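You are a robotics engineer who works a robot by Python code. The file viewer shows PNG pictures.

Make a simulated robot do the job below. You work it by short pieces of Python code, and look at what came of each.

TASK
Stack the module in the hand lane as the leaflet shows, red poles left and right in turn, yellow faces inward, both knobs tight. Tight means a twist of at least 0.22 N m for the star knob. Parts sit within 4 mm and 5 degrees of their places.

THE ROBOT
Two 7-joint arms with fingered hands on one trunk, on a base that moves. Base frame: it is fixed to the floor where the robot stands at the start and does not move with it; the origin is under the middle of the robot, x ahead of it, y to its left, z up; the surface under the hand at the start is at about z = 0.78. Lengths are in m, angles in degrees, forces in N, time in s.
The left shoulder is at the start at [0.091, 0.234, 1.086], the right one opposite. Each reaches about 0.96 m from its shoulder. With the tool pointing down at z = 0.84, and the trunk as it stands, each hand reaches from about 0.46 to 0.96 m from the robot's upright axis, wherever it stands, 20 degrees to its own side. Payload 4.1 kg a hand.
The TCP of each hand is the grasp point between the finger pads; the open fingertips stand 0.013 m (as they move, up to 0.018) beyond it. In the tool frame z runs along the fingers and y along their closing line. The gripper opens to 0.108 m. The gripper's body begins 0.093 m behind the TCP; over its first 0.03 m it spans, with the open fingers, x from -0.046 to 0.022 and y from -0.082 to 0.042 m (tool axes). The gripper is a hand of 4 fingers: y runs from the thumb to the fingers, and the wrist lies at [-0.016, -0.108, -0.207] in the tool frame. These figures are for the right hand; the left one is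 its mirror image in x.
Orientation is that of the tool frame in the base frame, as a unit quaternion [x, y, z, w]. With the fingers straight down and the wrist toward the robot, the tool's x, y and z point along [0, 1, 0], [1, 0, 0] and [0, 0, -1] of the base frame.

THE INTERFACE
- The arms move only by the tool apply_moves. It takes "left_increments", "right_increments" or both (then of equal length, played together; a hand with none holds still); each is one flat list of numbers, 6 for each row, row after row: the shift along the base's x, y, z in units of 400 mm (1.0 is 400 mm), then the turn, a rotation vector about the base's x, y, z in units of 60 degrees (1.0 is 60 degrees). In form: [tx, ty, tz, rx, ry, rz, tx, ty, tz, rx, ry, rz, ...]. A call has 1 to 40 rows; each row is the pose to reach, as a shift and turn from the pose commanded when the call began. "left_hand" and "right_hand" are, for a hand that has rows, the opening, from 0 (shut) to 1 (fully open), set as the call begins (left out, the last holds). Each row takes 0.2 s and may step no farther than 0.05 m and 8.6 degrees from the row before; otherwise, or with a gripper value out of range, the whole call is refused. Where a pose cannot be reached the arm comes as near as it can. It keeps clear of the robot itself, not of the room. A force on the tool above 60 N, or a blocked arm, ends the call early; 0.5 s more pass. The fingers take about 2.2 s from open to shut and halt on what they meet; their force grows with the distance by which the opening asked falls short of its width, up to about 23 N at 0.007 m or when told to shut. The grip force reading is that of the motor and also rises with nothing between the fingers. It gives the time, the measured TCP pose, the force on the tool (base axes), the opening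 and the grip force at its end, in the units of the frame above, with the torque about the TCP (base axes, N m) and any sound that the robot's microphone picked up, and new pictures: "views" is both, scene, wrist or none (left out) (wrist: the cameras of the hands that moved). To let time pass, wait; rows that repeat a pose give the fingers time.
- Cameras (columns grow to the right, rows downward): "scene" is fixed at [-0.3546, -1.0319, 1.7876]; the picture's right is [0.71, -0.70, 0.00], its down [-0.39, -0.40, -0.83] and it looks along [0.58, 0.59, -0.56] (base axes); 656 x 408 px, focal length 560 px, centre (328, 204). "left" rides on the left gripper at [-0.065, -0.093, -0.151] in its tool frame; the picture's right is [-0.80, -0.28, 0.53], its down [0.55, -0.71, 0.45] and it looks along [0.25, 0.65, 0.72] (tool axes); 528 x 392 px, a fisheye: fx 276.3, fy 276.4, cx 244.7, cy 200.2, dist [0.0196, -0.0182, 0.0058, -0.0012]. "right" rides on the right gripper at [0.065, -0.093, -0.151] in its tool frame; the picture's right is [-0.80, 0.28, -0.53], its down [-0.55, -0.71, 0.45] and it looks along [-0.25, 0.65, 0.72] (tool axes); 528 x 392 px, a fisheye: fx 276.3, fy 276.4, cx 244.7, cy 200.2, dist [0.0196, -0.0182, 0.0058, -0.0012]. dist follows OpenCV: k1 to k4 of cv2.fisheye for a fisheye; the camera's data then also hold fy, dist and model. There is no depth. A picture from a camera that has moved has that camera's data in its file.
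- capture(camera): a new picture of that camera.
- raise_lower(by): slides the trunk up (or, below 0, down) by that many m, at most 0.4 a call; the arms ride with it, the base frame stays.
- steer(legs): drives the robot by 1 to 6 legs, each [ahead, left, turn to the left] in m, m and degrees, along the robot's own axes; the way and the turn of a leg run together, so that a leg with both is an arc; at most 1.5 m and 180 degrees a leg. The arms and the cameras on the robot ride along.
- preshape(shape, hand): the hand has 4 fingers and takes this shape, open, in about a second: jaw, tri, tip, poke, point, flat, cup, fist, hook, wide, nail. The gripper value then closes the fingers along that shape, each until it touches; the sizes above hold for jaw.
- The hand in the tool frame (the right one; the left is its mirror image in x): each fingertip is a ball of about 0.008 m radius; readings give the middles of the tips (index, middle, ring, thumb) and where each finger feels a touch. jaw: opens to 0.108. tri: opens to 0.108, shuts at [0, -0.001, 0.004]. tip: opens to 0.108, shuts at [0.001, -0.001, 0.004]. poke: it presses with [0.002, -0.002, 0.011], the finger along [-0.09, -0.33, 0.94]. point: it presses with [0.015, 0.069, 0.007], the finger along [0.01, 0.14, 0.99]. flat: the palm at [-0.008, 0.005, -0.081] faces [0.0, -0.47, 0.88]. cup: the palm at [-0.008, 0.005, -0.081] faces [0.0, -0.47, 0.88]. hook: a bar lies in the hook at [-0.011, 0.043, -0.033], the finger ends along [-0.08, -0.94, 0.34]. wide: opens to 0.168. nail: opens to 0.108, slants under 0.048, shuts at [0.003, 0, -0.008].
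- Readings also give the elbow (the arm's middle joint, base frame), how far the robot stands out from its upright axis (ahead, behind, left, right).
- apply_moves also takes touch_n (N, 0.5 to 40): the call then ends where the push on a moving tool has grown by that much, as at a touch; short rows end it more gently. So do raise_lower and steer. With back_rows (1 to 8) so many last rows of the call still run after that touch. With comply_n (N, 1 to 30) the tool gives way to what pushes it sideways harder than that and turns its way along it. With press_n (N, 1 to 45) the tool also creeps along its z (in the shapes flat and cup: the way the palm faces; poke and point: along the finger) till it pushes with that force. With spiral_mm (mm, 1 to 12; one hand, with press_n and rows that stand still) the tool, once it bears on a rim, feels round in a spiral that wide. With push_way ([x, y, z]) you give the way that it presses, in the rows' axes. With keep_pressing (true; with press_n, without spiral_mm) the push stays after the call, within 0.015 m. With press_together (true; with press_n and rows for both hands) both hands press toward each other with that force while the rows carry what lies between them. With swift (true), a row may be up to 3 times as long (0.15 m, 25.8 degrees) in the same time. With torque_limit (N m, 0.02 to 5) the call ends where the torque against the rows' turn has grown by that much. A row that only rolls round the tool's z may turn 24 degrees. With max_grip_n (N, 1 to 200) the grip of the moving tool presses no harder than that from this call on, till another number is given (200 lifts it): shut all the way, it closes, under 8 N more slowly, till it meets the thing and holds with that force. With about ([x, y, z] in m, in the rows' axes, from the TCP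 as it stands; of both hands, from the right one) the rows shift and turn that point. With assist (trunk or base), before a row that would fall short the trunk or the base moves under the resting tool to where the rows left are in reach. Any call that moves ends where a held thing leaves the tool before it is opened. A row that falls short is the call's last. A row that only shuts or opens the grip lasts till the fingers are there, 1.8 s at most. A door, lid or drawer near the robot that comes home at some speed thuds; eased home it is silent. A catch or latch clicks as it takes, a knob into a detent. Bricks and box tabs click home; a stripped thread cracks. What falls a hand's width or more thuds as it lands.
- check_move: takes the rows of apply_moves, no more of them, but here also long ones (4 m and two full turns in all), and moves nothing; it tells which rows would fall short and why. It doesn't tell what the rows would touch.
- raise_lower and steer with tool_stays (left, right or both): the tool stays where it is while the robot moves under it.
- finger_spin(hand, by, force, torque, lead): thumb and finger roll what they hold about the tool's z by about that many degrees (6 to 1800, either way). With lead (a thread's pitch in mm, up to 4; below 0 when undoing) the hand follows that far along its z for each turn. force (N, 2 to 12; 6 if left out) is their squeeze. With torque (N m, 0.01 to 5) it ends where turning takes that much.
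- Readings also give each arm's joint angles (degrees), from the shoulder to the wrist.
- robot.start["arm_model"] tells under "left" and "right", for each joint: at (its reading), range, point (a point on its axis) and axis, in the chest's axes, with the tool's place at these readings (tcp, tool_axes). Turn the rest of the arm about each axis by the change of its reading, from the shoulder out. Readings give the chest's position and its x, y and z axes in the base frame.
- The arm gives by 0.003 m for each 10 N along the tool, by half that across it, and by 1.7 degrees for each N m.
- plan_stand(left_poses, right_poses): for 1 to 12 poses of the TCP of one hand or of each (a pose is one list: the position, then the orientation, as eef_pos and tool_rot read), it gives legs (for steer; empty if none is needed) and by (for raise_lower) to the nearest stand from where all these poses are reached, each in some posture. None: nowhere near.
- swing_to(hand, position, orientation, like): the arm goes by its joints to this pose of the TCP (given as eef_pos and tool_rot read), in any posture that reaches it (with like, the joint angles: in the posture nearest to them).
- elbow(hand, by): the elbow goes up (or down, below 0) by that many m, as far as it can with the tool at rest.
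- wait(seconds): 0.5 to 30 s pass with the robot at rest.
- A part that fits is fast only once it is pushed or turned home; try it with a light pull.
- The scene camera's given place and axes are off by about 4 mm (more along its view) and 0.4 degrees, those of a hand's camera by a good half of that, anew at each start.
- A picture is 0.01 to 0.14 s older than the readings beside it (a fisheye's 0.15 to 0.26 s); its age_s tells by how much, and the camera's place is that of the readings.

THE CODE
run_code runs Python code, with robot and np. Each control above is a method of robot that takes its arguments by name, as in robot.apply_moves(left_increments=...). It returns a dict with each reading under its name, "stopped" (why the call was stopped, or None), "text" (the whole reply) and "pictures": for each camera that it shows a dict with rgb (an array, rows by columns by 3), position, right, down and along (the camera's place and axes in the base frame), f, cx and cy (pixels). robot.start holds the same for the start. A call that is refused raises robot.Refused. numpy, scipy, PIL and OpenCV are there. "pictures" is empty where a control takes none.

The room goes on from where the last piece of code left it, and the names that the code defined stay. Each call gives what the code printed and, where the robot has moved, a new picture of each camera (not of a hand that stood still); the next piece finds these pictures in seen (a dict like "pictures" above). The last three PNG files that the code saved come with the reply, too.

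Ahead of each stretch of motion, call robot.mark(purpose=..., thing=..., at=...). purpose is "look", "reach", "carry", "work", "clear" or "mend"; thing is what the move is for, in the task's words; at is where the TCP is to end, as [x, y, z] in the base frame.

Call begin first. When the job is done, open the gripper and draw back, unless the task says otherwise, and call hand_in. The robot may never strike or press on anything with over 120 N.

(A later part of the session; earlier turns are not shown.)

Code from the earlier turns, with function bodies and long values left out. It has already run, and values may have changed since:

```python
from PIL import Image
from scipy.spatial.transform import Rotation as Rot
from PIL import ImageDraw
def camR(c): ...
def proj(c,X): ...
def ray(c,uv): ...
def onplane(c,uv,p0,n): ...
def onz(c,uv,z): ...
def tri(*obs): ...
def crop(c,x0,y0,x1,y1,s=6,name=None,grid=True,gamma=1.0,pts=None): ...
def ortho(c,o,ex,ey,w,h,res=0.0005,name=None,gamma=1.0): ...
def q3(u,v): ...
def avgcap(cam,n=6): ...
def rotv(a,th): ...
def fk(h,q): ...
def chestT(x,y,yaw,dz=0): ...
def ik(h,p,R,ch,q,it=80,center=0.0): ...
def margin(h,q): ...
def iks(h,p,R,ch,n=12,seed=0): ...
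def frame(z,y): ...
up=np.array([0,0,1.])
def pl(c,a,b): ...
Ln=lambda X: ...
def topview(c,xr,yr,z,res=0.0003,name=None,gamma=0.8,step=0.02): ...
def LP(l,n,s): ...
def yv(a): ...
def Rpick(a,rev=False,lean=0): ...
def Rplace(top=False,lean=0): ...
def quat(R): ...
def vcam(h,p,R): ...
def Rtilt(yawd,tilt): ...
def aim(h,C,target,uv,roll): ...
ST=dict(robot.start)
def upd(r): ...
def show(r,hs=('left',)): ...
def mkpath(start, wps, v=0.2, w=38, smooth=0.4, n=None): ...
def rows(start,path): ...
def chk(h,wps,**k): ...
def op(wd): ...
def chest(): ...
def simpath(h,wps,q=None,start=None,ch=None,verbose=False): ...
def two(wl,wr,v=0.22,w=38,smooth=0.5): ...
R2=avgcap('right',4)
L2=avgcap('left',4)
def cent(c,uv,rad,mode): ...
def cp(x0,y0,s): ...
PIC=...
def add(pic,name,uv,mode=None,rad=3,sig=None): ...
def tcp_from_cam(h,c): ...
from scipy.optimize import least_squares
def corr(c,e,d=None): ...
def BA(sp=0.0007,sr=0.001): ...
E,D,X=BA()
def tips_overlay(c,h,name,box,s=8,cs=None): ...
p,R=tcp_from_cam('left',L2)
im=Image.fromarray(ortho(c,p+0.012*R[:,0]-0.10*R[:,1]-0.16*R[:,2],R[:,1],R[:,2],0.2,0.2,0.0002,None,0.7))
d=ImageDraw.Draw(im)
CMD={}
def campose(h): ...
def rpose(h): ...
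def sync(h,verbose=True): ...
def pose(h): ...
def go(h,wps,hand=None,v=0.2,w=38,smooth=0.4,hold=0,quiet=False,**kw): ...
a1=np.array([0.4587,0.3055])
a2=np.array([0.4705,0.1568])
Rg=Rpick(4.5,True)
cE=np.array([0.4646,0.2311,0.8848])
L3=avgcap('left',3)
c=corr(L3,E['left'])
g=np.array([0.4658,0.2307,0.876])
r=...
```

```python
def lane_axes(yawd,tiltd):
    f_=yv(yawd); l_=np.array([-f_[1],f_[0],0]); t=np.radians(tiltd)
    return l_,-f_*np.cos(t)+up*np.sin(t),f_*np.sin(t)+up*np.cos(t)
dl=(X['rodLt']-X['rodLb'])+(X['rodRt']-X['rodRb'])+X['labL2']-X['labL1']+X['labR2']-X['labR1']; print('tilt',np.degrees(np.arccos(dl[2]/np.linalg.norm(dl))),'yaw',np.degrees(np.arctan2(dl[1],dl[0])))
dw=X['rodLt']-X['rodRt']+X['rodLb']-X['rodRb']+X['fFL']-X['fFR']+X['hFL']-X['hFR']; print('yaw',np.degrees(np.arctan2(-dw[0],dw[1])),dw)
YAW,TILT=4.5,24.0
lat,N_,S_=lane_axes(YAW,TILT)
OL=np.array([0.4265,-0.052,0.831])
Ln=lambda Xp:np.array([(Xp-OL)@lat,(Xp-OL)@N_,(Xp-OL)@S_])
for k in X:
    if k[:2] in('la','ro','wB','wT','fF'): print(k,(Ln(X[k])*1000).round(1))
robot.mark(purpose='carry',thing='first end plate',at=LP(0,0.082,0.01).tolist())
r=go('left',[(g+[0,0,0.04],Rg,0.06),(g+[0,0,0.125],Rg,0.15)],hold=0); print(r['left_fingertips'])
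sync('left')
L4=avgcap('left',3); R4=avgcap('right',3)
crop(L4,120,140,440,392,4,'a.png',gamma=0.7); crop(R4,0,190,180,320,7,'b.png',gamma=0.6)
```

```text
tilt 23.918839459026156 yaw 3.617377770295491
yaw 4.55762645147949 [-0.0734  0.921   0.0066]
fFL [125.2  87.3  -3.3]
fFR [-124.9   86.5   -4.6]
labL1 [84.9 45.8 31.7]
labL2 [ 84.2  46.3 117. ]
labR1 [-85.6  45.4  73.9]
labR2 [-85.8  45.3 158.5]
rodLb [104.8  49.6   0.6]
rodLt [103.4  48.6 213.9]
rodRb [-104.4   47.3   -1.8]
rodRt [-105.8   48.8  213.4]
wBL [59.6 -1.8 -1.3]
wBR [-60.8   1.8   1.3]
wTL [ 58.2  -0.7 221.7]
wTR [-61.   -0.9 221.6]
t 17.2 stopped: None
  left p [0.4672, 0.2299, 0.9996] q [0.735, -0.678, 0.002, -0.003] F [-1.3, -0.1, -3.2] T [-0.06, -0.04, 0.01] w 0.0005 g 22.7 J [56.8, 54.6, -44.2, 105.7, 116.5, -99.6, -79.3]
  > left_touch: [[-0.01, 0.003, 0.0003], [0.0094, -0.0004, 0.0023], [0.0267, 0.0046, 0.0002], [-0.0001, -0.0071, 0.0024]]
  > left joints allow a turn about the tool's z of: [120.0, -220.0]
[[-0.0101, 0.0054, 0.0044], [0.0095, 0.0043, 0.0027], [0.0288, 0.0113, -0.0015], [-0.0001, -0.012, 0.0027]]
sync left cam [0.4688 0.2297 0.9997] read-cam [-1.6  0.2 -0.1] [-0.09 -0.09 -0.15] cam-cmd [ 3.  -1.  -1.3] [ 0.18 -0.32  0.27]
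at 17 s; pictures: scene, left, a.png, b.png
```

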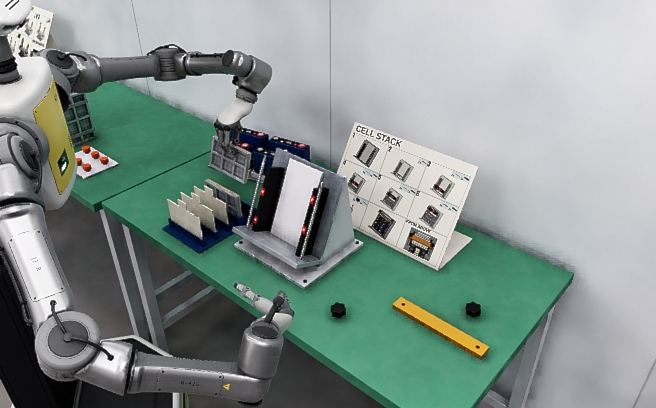

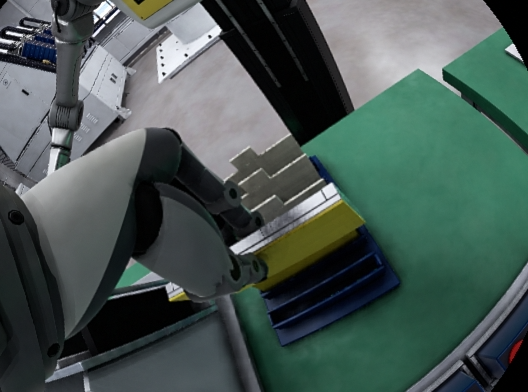

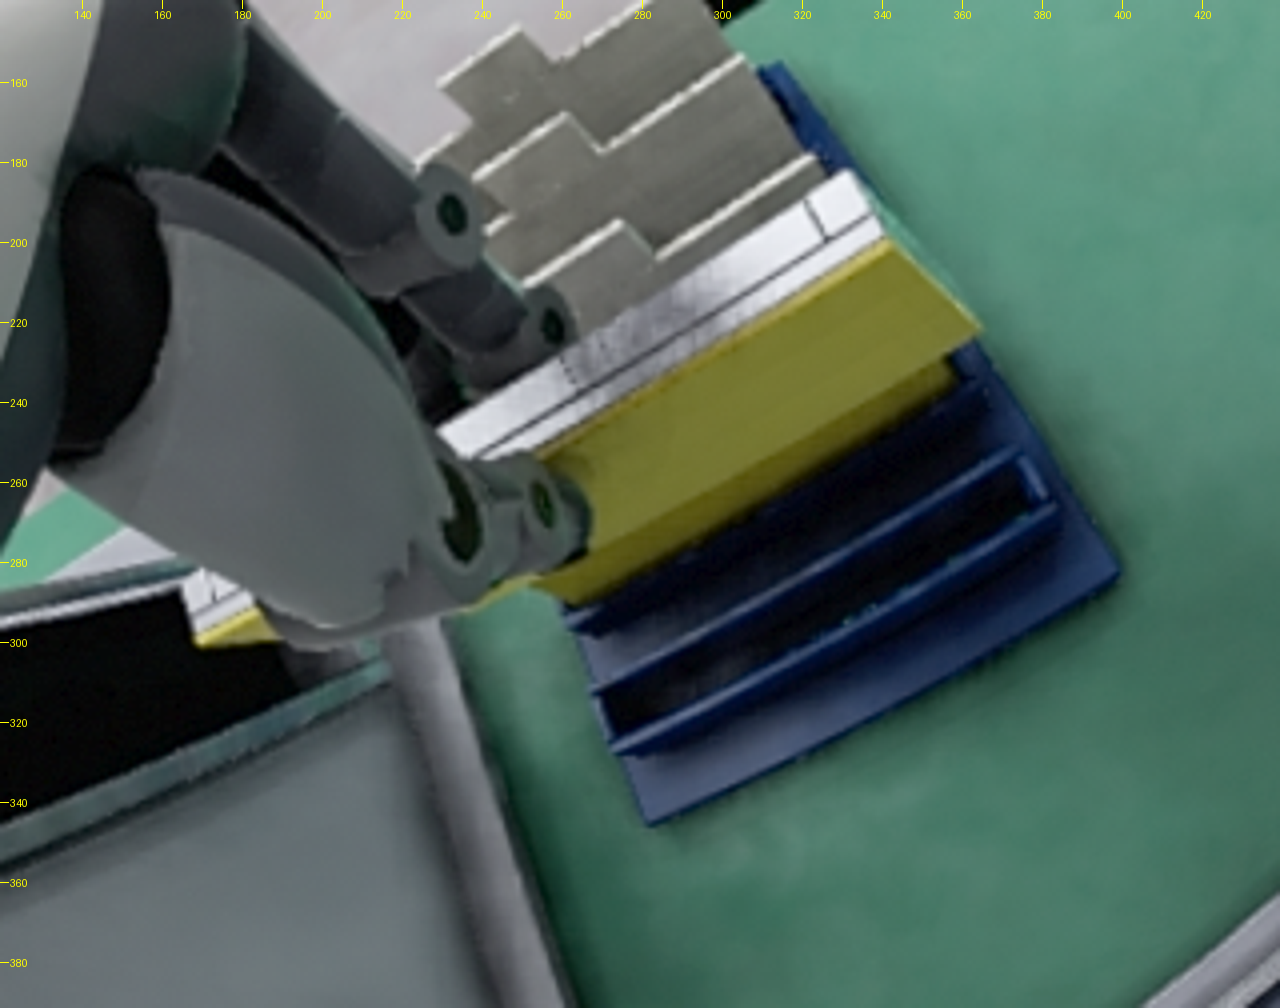

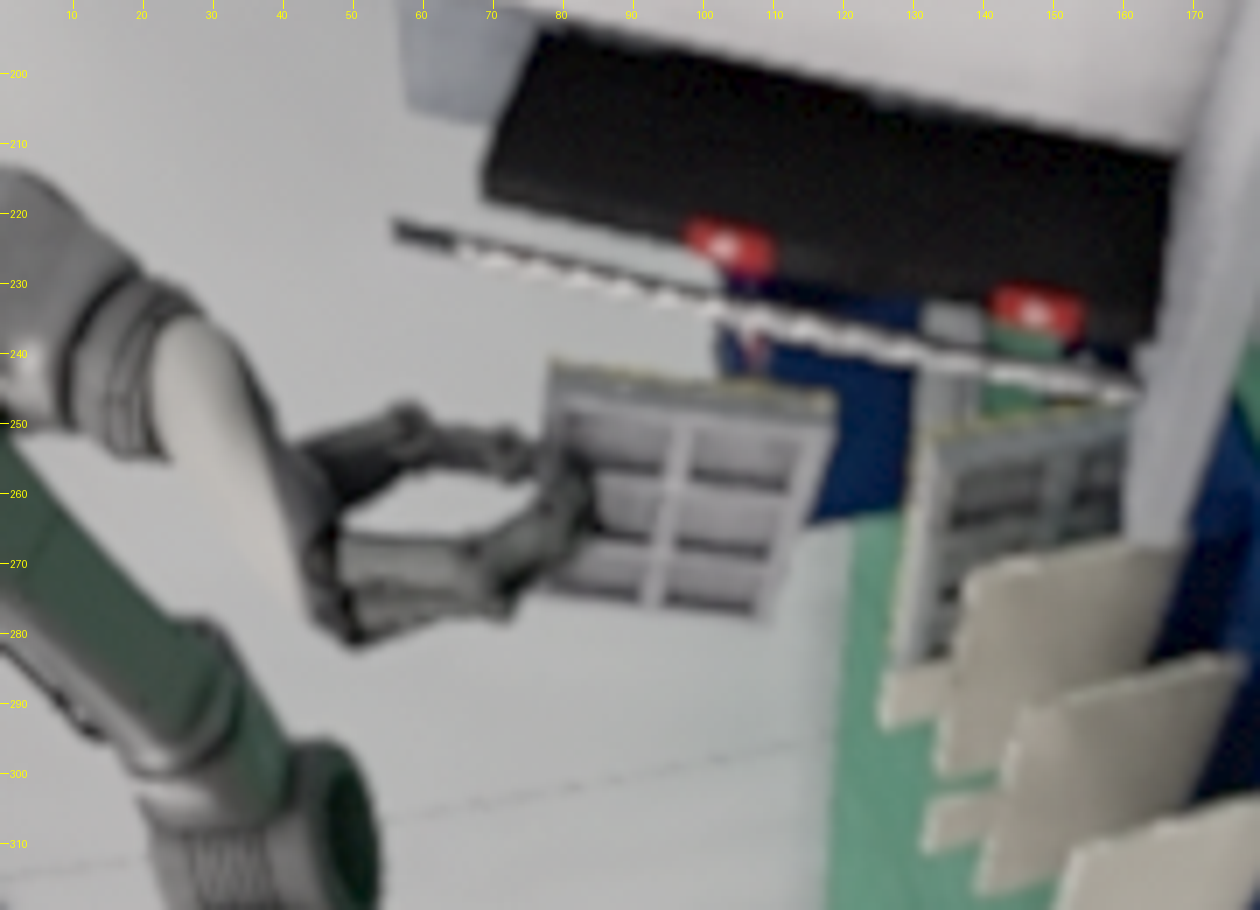

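```python
def fitbox(obs,dims,p0,R0_,freeH=False,prior=None):
    # obs: (cam,(sx,sy,sz),uv); part frame at the top centre, z into the part
    def pts(x,s): 
        Hh=x[6] if freeH else dims[2]
        return p0+x[:3]+Rot.from_rotvec(x[3:6]).as_matrix()@R0_@np.array([s[0]*dims[0]/2,s[1]*dims[1]/2,s[2]*Hh])
    def fun(x):
        r=[proj(c,pts(x,s))-np.array(uv) for c,s,uv in obs]
        return np.r_[np.ravel(r),x[:3]/0.02,x[3:6]/0.3,(x[6]-dims[2])/0.02]
    s=least_squares(fun,np.r_[np.zeros(6),dims[2]],x_scale=1e-3); x=s.x
    print('res',s.fun[:2*len(obs)].round(1),'H',x[6])
    return p0+x[:3],Rot.from_rotvec(x[3:6]).as_matrix()@R0_
def inhand(c,h,pp,Rp):
    p,R=tcp_from_cam(h,c); t=R.T@(pp-p); Rr=R.T@Rp
    print('in hand mm',(t*1000).round(1),'deg',np.degrees(Rot.from_matrix(Rr).as_rotvec()).round(1)); return t,Rr
cl,cr=corr(L4,E['left']),corr(R4,E['right']); f=cp(120,140,4); f2=cp(0,190,7)
p,R=tcp_from_cam('left',L4)
obs=[(cl,(-1,1,0),f(849,170)),(cl,(-1,-1,0),f(886,238)),(cl,(-1,-1,1),f(982,327)),(cl,(1,-1,0),f(197,646)),
     (cr,(1,-1,0),f2(552,360)),(cr,(1,-1,1),f2(835,397)),(cr,(1,1,1),f2(838,428)),(cr,(-1,1,1),f2(768,624))]
pp,Rp=fitbox(obs,(0.148,0.014,0.097),p-0.01*R[:,2],R,True); HT,HR=inhand(L4,'left',pp,Rp)
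```

```text
res [-1.5 -1.6  1.2  1.7  0.   0.1  0.5 -0.8 -0.3 -1.2 -0.1 -0.7 -0.5  0.   0.7  0.5] H 0.09646749222764582
in hand mm [  1.2  -3.8 -10.4] deg [-14.7  -6.1   4.3]
at 17 s; pictures: none, as the robot has not moved
```

```python
def Rlane(tilt=0): return frame(-N_,-S_)@rotv([1,0,0],np.radians(-tilt))   # tilt>0: far edge down
def tool_for(pp,Rp,ht=None,hr=None):
    ht=HT if ht is None else ht; hr=HR if hr is None else hr
    R=Rp@hr.T; return pp-R@ht,R
print(Rlane(10)[:,2]@S_)
w1=tool_for(LP(0.21,0.172,0.135),Rlane(20)); w2=tool_for(LP(0.0,0.167,0.05),Rlane(10))
wm=tool_for(LP(0.10,0.175,0.085),Rlane(12))
print(w1[0],w2[0]); wps=[w1,wm,w2]
print(simpath('left',wps)[:3]); chk('left',wps,v=0.18,w=32,smooth=0.5)
```

```text
-0.1736481776669304
[0.3154 0.1498 1.0158] [ 0.3033 -0.0618  0.9375]
(array([ 101.5295,    0.1715, -107.697 ,   98.1241,   68.4587,  -80.212 ,  -20.0917]), np.float64(0.0), np.float64(0.00376371815897116))
rows 19
every row is in reach
left fingertips at the last pose, as now bent (base frame): [[0.304, -0.052, 0.93], [0.301, -0.071, 0.934], [0.296, -0.09, 0.931], [0.307, -0.06, 0.948]]
at 17 s; pictures: scene
```

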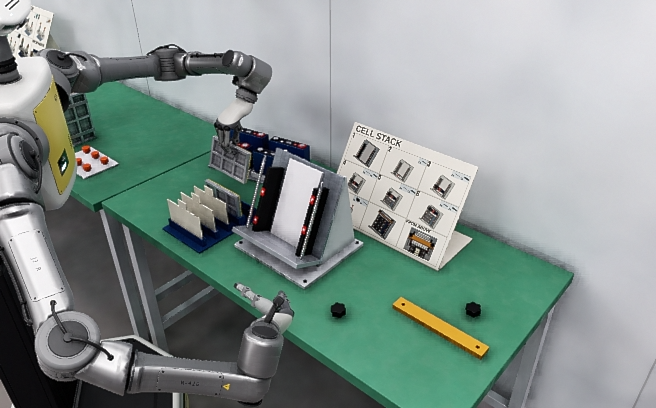

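```python
r=go('left',wps,v=0.18,w=32,smooth=0.5); print(r['left_fingertips'],r['left_elbow'])
sync('left')
L5=avgcap('left',4); R5=avgcap('right',3)
crop(L5,120,60,480,392,4,'a.png',gamma=0.7); crop(R5,40,100,240,300,6,'b.png',gamma=0.6)
```

```text
t 21.6 stopped: None
  left p [0.3012, -0.0614, 0.9365] q [0.601, -0.549, 0.439, -0.38] F [-0.2, 0.1, -3.1] T [-0.03, 0.06, -0.05] w 0.0 g 22.5 J [88.6, 2.1, -97.7, 98.3, 58.0, -94.2, -26.2]
  > left_touch: [[-0.0071, 0.0032, 0.0018], [0.0105, 0.0003, 0.0048], [0.0278, 0.0054, 0.0018], [0.0002, -0.0066, -0.0002]]
  > left joints allow a turn about the tool's z of: [60.0, -160.0]
[[-0.0074, 0.0063, 0.0054], [0.0103, 0.0047, 0.0032], [0.0288, 0.0113, -0.0015], [-0.0001, -0.012, 0.0027]] [0.3516, 0.1896, 1.2223]
sync left cam [ 0.3014 -0.0603  0.9373] read-cam [-0.2 -1.1 -0.8] [ 0.07 -0.09 -0.06] cam-cmd [-1.9  1.5 -0.2] [ 0.11  0.18 -0.24]
at 22 s; pictures: scene, left, a.png, b.png
```

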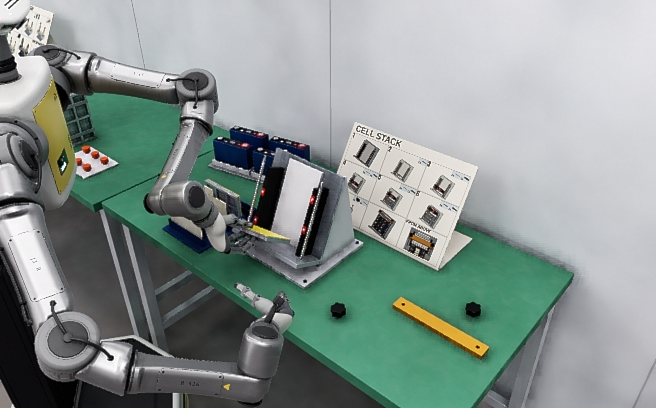

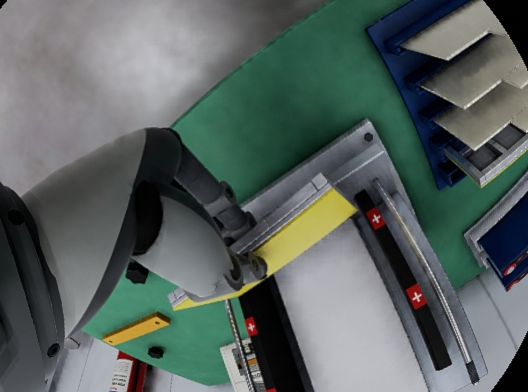

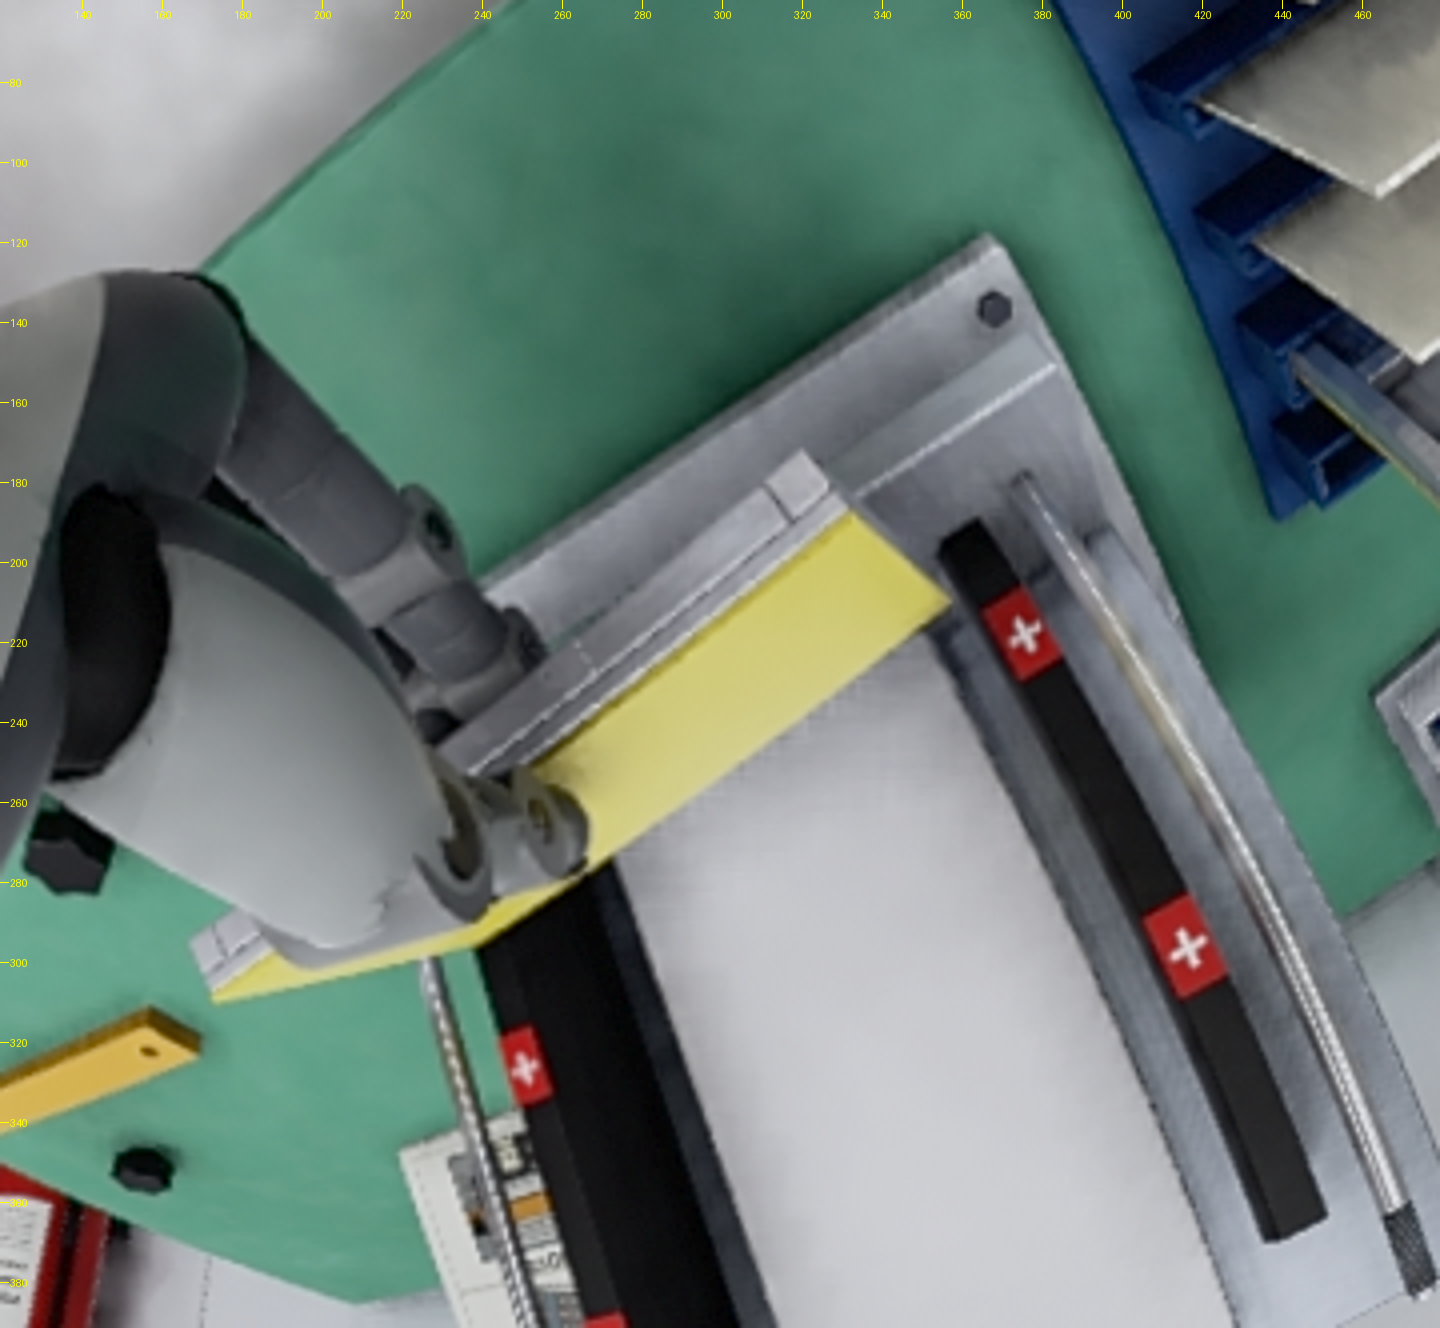

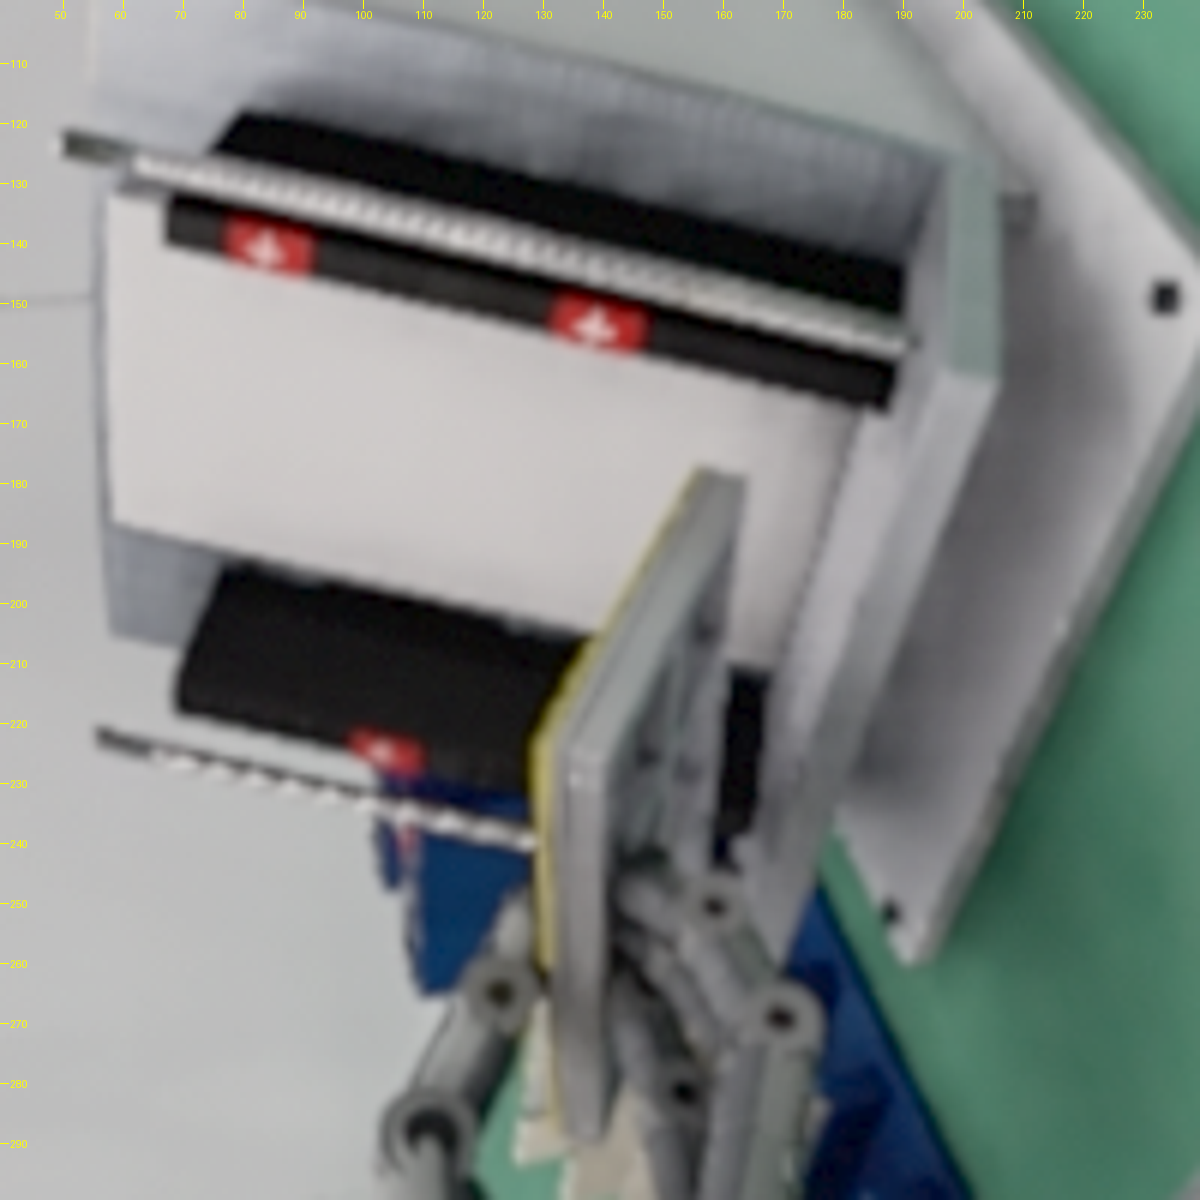

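```python
PIC['L5']=(L5,'left'); f=cp(120,60,4)
for n,xy in dict(labL1=(1024,634),labL2=(1186,947),labR1=(525,1069)).items(): add('L5',n,f(*xy),'bright',6 if n!='labR1' else 4)
add('L5','hFL',f(994,309),'dark',6); add('L5','bh1',f(149,1051),'dark',3)
for n,xy in dict(fFL=(1057,368),rodLb=(1020,478),rodLt=(1423,1293)).items(): add('L5',n,f(*xy))
E,D,X=BA()
for k in X:
    if k[:2] in('la','ro','wB','wT','fF'): print(k,(Ln(X[k])*1000).round(1))
cl=corr(L5,E['left'],D['L5']); cr=corr(R5,E['right'],D['R2'])
for nm,xy in dict(railL_in_bot=(938,545),railL_out_bot=(979,518),railL_in_top=(1266,1241),railL_out_top=(1328,1218),labRo=(502,1035),labRi=(532,1026),labRi2=(552,1098)).items():
    print(nm,(Ln(onplane(cl,f(*xy),X['labL1'],N_))*1000).round(1))
f2=cp(40,100,6); p,R=tcp_from_cam('left',L5)
obs=[(cl,(-1,1,0),f(802,451)),(cl,(-1,-1,0),f(852,513)),(cl,(-1,-1,1),f(953,602)),(cl,(1,-1,0),f(213,1001)),(cl,(1,1,0),f(189,946)),
     (cr,(1,-1,0),f2(534,735)),(cr,(1,-1,1),f2(697,467)),(cr,(1,1,1),f2(746,478)),(cr,(-1,1,0),f2(606,1143))]
for th in (0.014,0.015,0.016):
    pp,Rp=fitbox(obs,(0.148,th,0.097),p-0.01*R[:,2],R,True); inhand(L5,'left',pp,Rp)
    print('lane',(Ln(pp)*1000).round(1),(Ln(pp+0.097*Rp[:,2])*1000).round(1),np.degrees(Rot.from_matrix(Rlane().T@Rp).as_rotvec()).round(1))
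```

```text
cost 53.20792440843144 374
S mean [-0.0091 -0.0012] rms [0.3317 0.3217] [] D 
R0 mean [-0.0149  0.0593] rms [0.4273 0.3621] [('rodRb', [-1.3, 0.4])] D [ 0.1  0.4  0.4  0.7 -0.2  0.5]
R1 mean [0.1468 0.1274] rms [0.9702 0.6928] [('rodRb', [-0.8, 1.8]), ('fFL', [3.8, 0.3])] D [-0.7  0.1  0.2  0.   1.4 -0.5]
R2 mean [ 0.0208 -0.0161] rms [0.2492 0.184 ] [] D [ 0.1  0.1 -0.5 -0.4  0.2 -0.2]
L0 mean [-0.022  -0.0541] rms [0.1788 0.259 ] [] D [ 0.1 -0.1  0.   0.1 -0.1 -0.4]
L1 mean [0.0483 0.0221] rms [0.2183 0.2915] [] D [-0.4 -0.1 -0.1  0.   0.  -0. ]
L2 mean [-0.0146  0.0174] rms [0.0697 0.0765] [] D [ 0.6 -0.6  0.1 -0.3 -0.1  0.1]
L5 mean [0.1176 0.0097] rms [0.2553 0.2712] [] D [-0.   0.  -0.2 -0.  -0.1  0.7]
scene [ 0.3981 -3.3214  0.3399] [-0.0713 -0.4186  0.1956]
left [ 0.2552  2.497  -1.1644] [-0.0381  0.33   -0.0226]
right [ 2.0832 -0.6026 -7.1431] [-0.1146 -0.0056  0.0305]
fFL [123.1  87.9  -1.1]
fFR [-125.4   87.7   -4.6]
labL1 [84.6 46.8 32.4]
labL2 [ 84.2  46.7 116.6]
labR1 [-85.9  46.3  73.8]
labR2 [-86.2  46.1 158.3]
rodLb [104.1  51.   -0.8]
rodLt [103.1  49.2 214. ]
rodRb [-104.9   48.6   -1.8]
rodRt [-106.2   49.5  213.2]
wBL [59.4 -0.9 -1.4]
wBR [-61.1   3.1   1.7]
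wTL [ 57.8  -0.2 221.6]
wTR [-61.3  -0.3 221.4]
railL_in_bot [77.1 46.8 -0.4]
railL_out_bot [89.7 46.8 -0.5]
railL_in_top [ 75.1  46.8 185.2]
railL_out_top [ 89.3  46.8 187.1]
labRo [-89.9  46.8  62.1]
labRi [-79.4  46.8  63.1]
labRi2 [-80.   46.8  84.4]
res [-0.7 -1.4  0.9  1.2 -0.6 -0.4  0.5  0.7 -0.4 -1.3  0.5 -0.2 -1.1 -0.9 -0.  -0.2 -0.9  0.1] H 0.09466962522617617
in hand mm [ 2.9 -2.7 -9.9] deg [-16.5  -7.5  -2.5]
lane [ -0.2 168.1  48.3] [ 0.1 73.3 27.5] [-12.3  -0.9  -6.4]
res [-1.3 -2.   1.4  1.8 -0.6 -0.1  0.8  1.2 -0.7 -1.9  0.2 -0.4 -1.4 -0.9  0.4  0.  -0.5  0.1] H 0.09428587767398702
in hand mm [ 2.9 -2.6 -9.8] deg [-16.6  -7.4  -2.5]
lane [ -0.2 168.   48.1] [ 0.  73.2 27.2] [-12.4  -0.8  -6.5]
res [-1.8 -2.7  1.9  2.4 -0.5  0.2  1.1  1.7 -0.9 -2.5 -0.1 -0.6 -1.6 -0.9  0.8  0.2 -0.   0.1] H 0.09389165012533875
in hand mm [ 2.9 -2.5 -9.6] deg [-16.7  -7.4  -2.5]
lane [ -0.2 167.8  48. ] [-0.1 73.1 27. ] [-12.5  -0.8  -6.5]
at 22 s; pictures: none, as the robot has not moved
```

```python
pp,Rp=fitbox(obs,(0.148,0.0127,0.096),p-0.01*R[:,2],R,True); HT,HR=inhand(L5,'left',pp,Rp)
OL=OL-0.001*lat-0.001*S_+0.0005*N_
wps=[tool_for(LP(0,0.16,0.031),Rlane(5)),tool_for(LP(0,0.118,0.0185),Rlane(4))]
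r=go('left',wps,v=0.05,w=15,smooth=0.3)
L6=avgcap('left',2); R6=avgcap('right',2)
crop(L6,120,60,480,392,3,'a.png',gamma=0.7); crop(R6,80,120,240,300,6,'b.png',gamma=0.6)
```

```text
res [-0.  -0.5  0.3  0.4 -0.7 -0.7  0.1  0.1 -0.2 -0.5  0.9 -0.  -0.8 -0.9 -0.6 -0.4 -1.4  0.1] H 0.09514478265578448
in hand mm [  2.9  -2.9 -10.1] deg [-16.4  -7.5  -2.4]
t 24.1 stopped: None
  left p [0.3345, -0.0593, 0.8892] q [-0.532, 0.562, -0.461, 0.435] F [0.1, -0.4, -3.3] T [0.01, 0.12, -0.04] w 0.0006 g 22.8 J [84.5, -1.0, -105.1, 90.5, 52.6, -94.8, -33.3]
  > left_touch: [[-0.0095, 0.0019, 0.0032], [0.0083, -0.0002, 0.0044], [0.0264, 0.0063, 0.0007], [-0.0001, -0.0071, 0.0004]]
  > left joints allow a turn about the tool's z of: [50.0, -170.0]
at 24 s; pictures: scene, left, a.png, b.png
```

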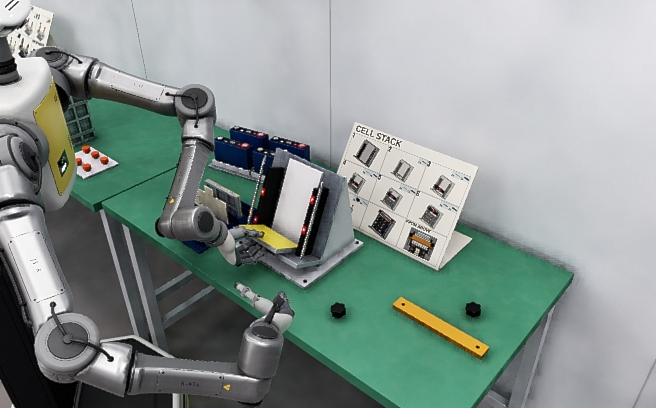

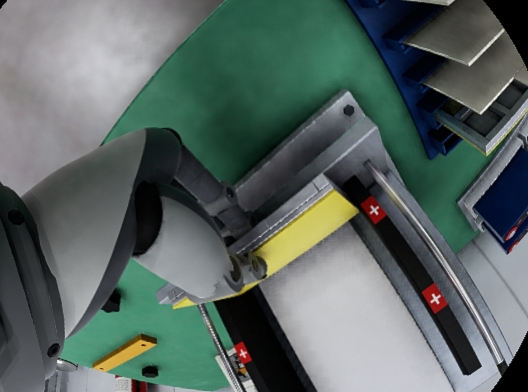

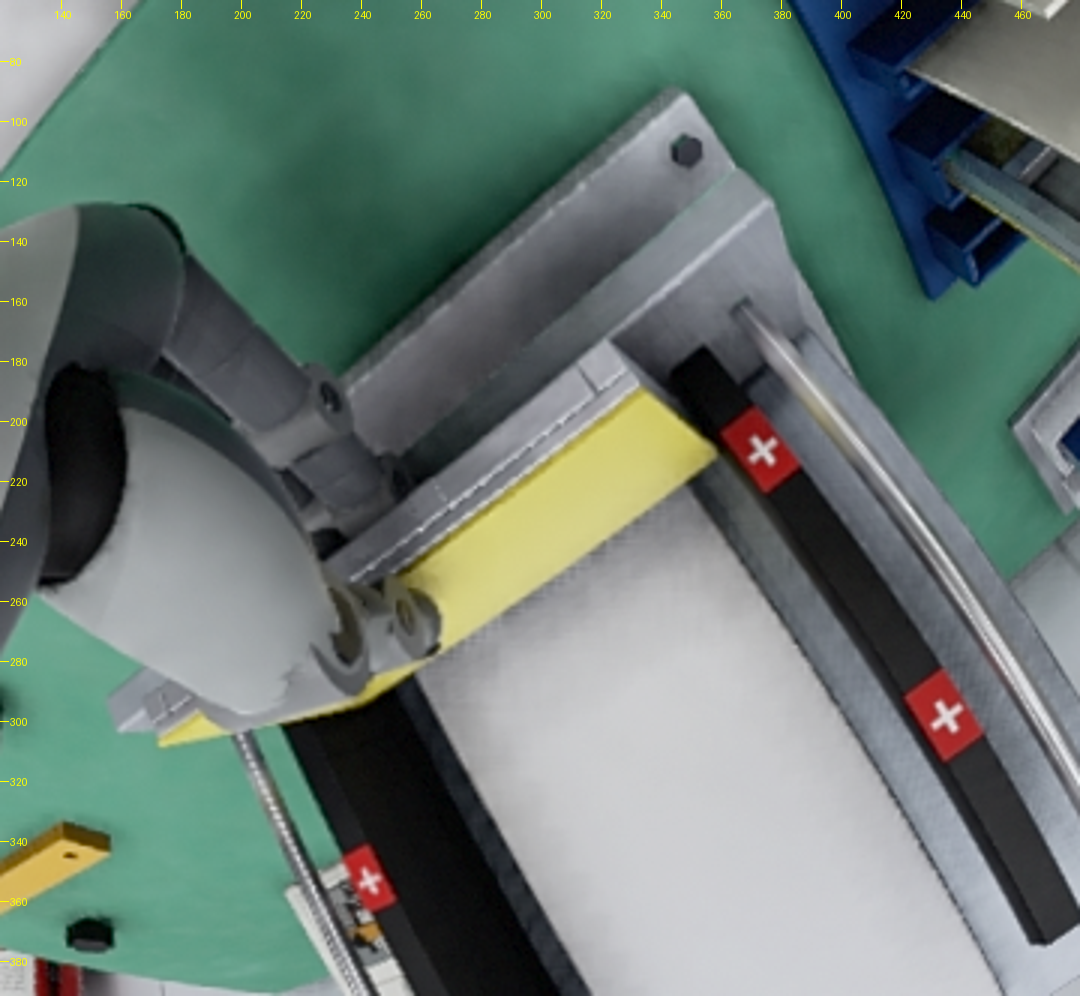

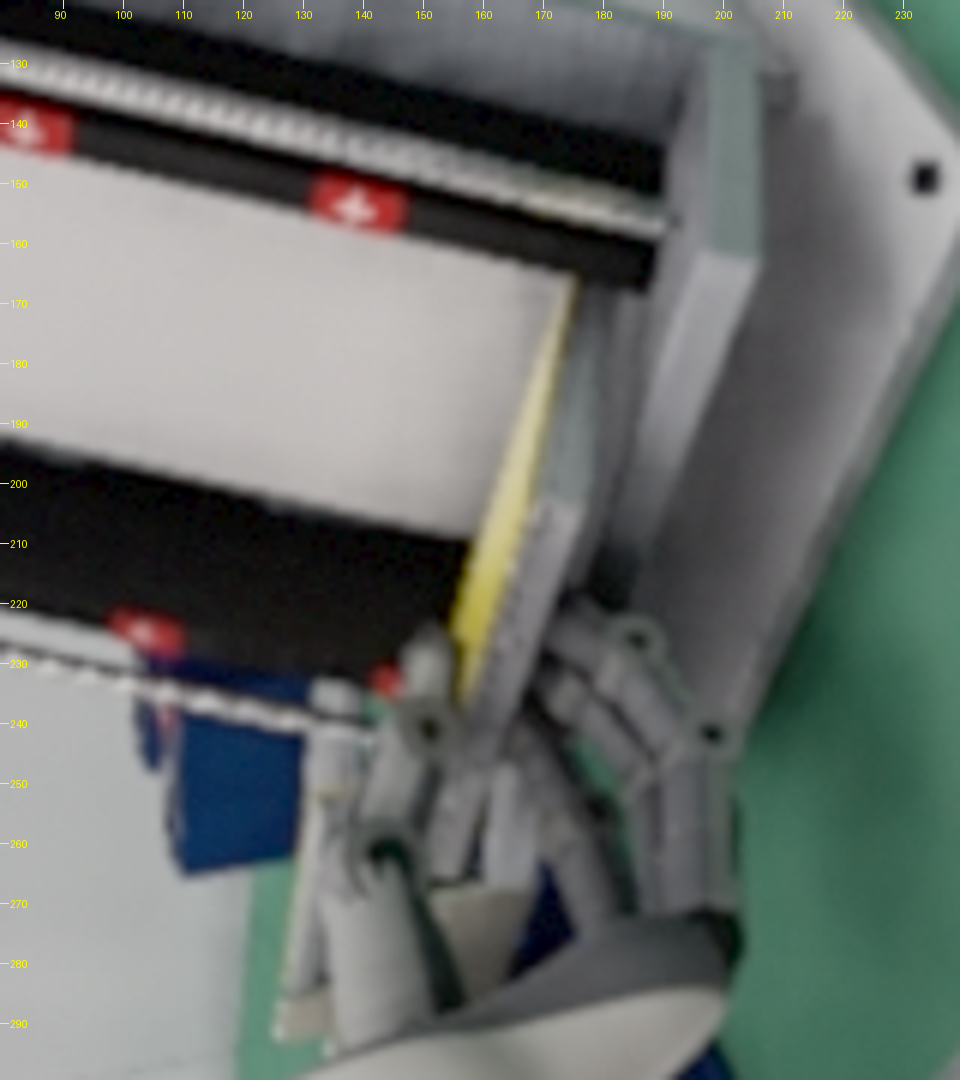

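```python
def FL(r,h='left',key='_ft_force'): F=np.array(r[h+key]); return np.array([F@lat,F@N_,F@S_]).round(1)
r=go('left',[tool_for(LP(0,0.118,0.0075),Rlane(1.5))],v=0.015,w=10,smooth=0.2,touch_n=3); print(FL(r))
robot.mark(purpose='clear',thing='first end plate',at=pose('left')[0].tolist())
r=go('left',[],hand=op(0.036),hold=3); print(r['left_fingertips'])
L7=avgcap('left',2); R7=avgcap('right',2)
crop(L7,120,60,480,392,3,'a.png',gamma=0.7); crop(R7,80,120,240,300,6,'b.png',gamma=0.6)
```

```text
t 25.6 stopped: None
  left p [0.3294, -0.061, 0.8803] q [-0.521, 0.555, -0.471, 0.446] F [-0.2, 0.3, -2.6] T [-0.07, 0.06, 0.02] w 0.0012 g 22.7 J [78.4, -2.5, -102.8, 87.3, 45.9, -99.7, -36.5]
  > left_touch: [[-0.0093, 0.0019, 0.0028], [0.0103, 0.0, 0.0044], [0.0269, 0.0062, 0.0016], [-0.0001, -0.007, 0.0005]]
  > left joints allow a turn about the tool's z of: [50.0, -170.0]
[ 0.3 -0.9 -2.4]
t 27.6 stopped: None
  left p [0.3285, -0.0605, 0.881] q [-0.52, 0.555, -0.472, 0.446] F [-1.9, -0.1, 0.6] T [0.02, 0.05, 0.03] w 0.0349 g 0.1 J [78.4, -2.6, -102.8, 87.4, 46.0, -99.9, -36.5]
  > left_mean force: [-0.31, 0.03, -0.82]
  > left_touch: [[-0.013, 0.0256, 0.0129], -, -, -]
  > right_mean force: [0.06, 0.02, -0.03]
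  > left joints allow a turn about the tool's z of: [50.0, -170.0]
[[-0.0079, 0.0248, 0.0057], [0.0094, 0.0263, 0.0053], [0.0263, 0.0266, 0.0], [0.002, -0.0266, 0.0024]]
at 28 s; pictures: scene, left, a.png, b.png
```

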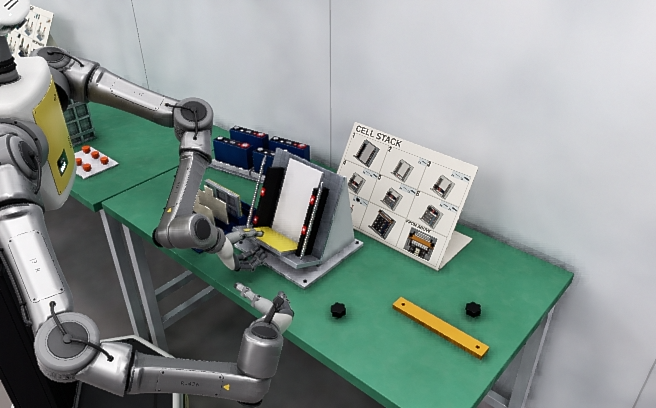

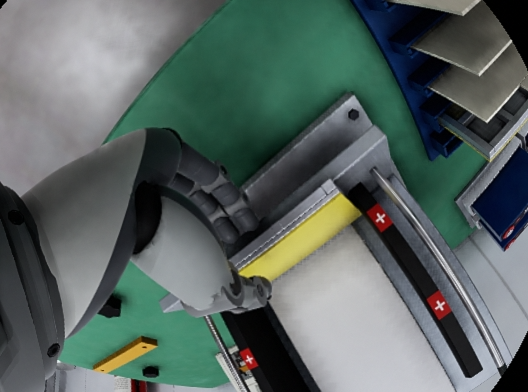

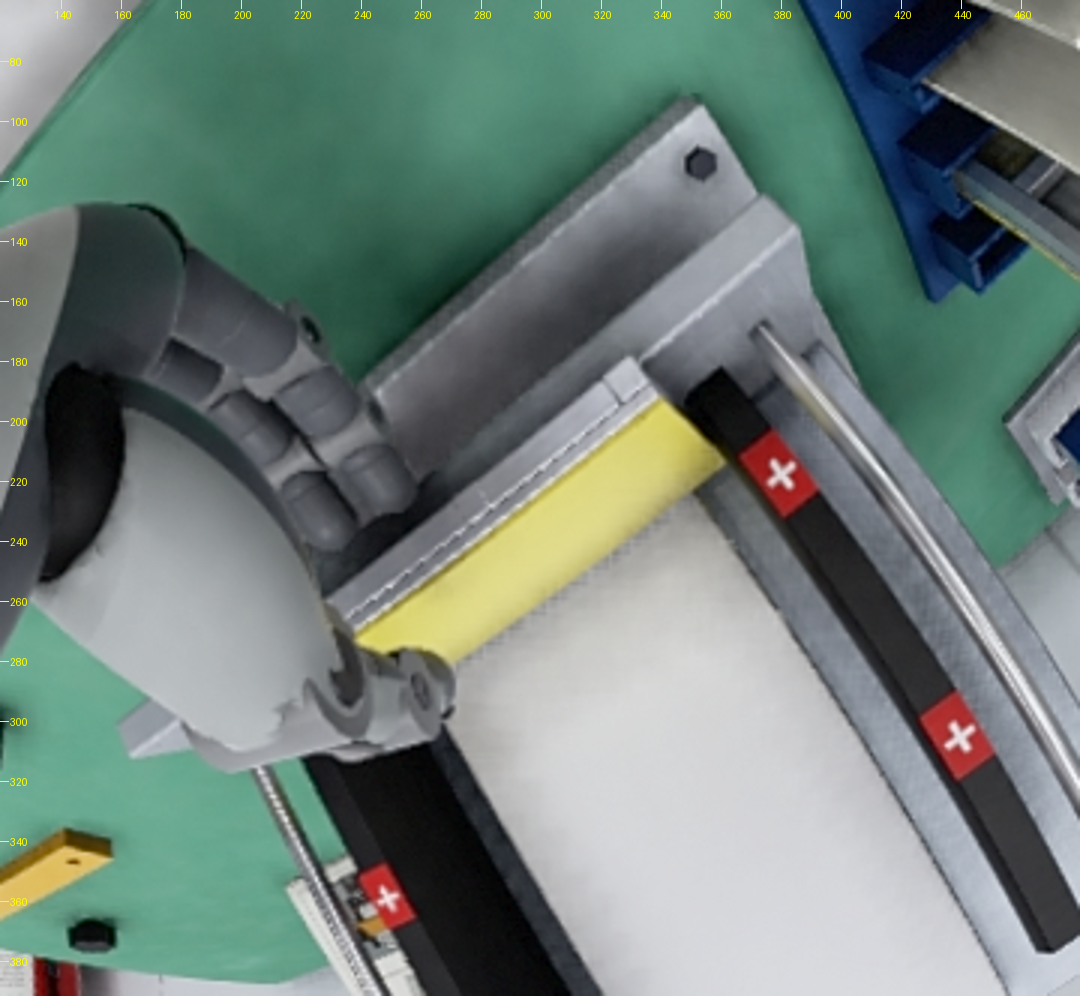

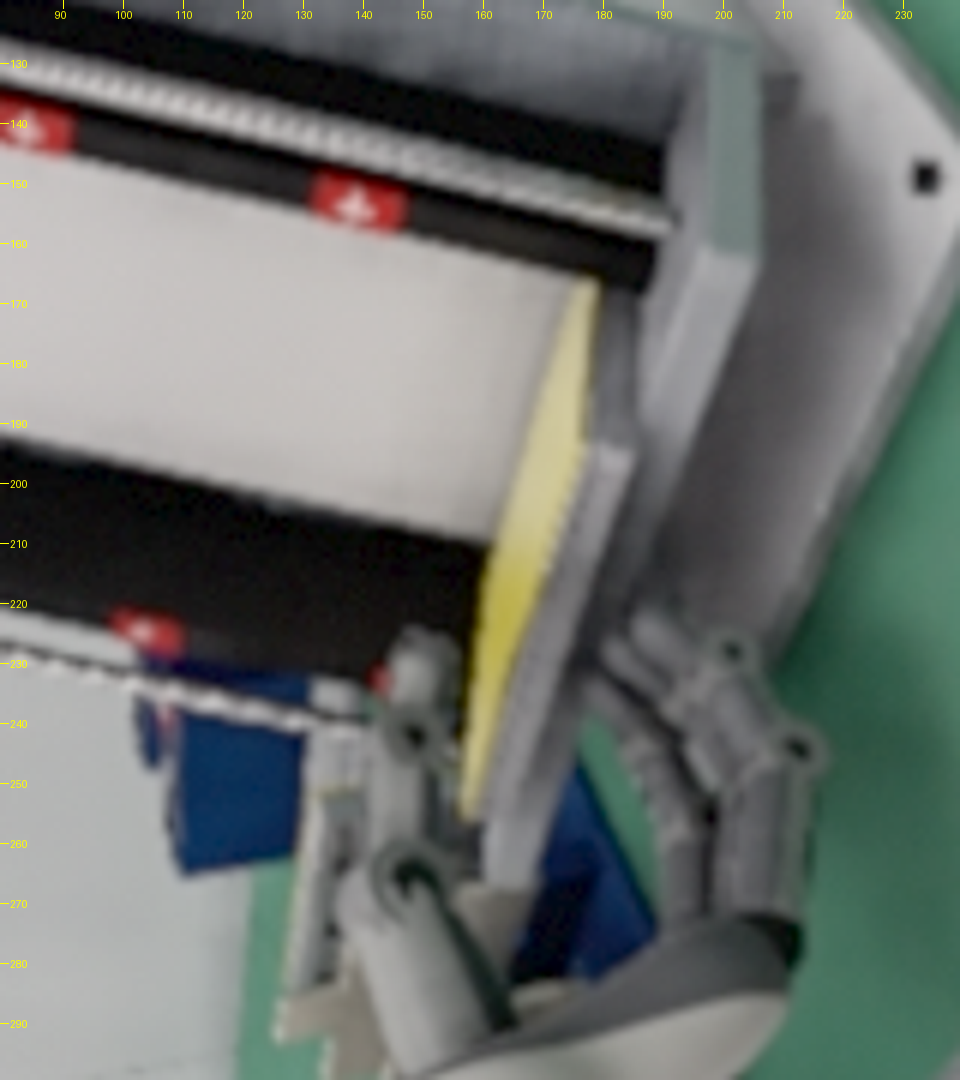

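```python
LABS=dict(labL1=6,labL2=7,labR1=4,labR2=4,hFL=6)
def relock(c,h,names=None,verbose=True):
    # refine one picture's pose on the lane's landmarks
    c0=corr(c,E[h]); ob=[]
    for n in (names or LABS):
        uv=proj(c0,X[n])
        if not(8<uv[0]<520 and 8<uv[1]<384): continue
        d=np.linalg.norm(X[n]-c0['position']); rad=max(2.5,0.0062/d*276)
        u2=cent(c,uv,rad,'dark' if n[0]=='h' else 'bright')
        px=c['rgb'][int(round(u2[1])),int(round(u2[0]))].astype(int)
        ring=c['rgb'][max(0,int(u2[1]-2*rad)):int(u2[1]+2*rad),max(0,int(u2[0]-2*rad)):int(u2[0]+2*rad)].astype(int)
        red=((ring[...,0]-ring[...,1])>50).mean()
        if n[0]=='l' and red<0.15: continue
        if np.hypot(*(np.array(u2)-uv))<4: ob.append((n,np.array(u2),uv))
    def fun(d): 
        cc=corr(c,E[h],d); return np.r_[np.ravel([(proj(cc,X[n])-u)/0.3 for n,u,_ in ob]),d[:3]/0.001,d[3:]/0.0015]
    d=least_squares(fun,np.zeros(6),x_scale=1e-3).x
    if verbose: print('relock',[(n,(u-uv).round(1).tolist()) for n,u,uv in ob],(d*1000).round(1))
    return corr(c,E[h],d)
cl=relock(L7,'left'); cr=corr(R7,E['right'],D['R2']); f=cp(120,60,3); f2=cp(80,120,6)
obs=[(cl,(-1,1,0),f(631,356)),(cl,(-1,-1,0),f(664,398)),(cr,(1,-1,0),f2(585,444)),(cr,(1,1,0),f2(635,451)),(cr,(-1,-1,0),f2(456,818))]
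def lanefit(obs,dims,s0):
    def pts(x,s): return LP(x[0],x[1],x[2])+Rlane()@rotv([0,1,0],x[3])@np.array([s[0]*dims[0]/2,s[1]*dims[1]/2,s[2]*dims[2]])
    s=least_squares(lambda x:np.r_[np.ravel([proj(c,pts(x,s_))-np.array(uv) for c,s_,uv in obs]),(x[2]-s0)/0.002,x[3]/0.05],[0,0.097,s0,0],x_scale=1e-3)
    print('top centre l,N,S mm',(s.x[:3]*1000).round(1),'yaw',np.degrees(s.x[3]).round(1),'res',s.fun.round(1))
lanefit(obs,(0.148,0.0127,0.096),0.0064)
```

```text
relock [('labL1', [-0.5, 0.6]), ('labL2', [-0.5, -0.4]), ('labR1', [0.4, 0.2]), ('hFL', [-1.2, 0.3])] [-0.5  0.5  0.3  2.3 -0.5 -1.3]
top centre l,N,S mm [ 1.1 96.6  5.8] yaw 0.1 res [-0.4 -0.5  0.   0.  -1.5 -0.5 -0.9  0.3  1.2 -0.6 -0.3  0. ]
at 28 s; pictures: none, as the robot has not moved
```

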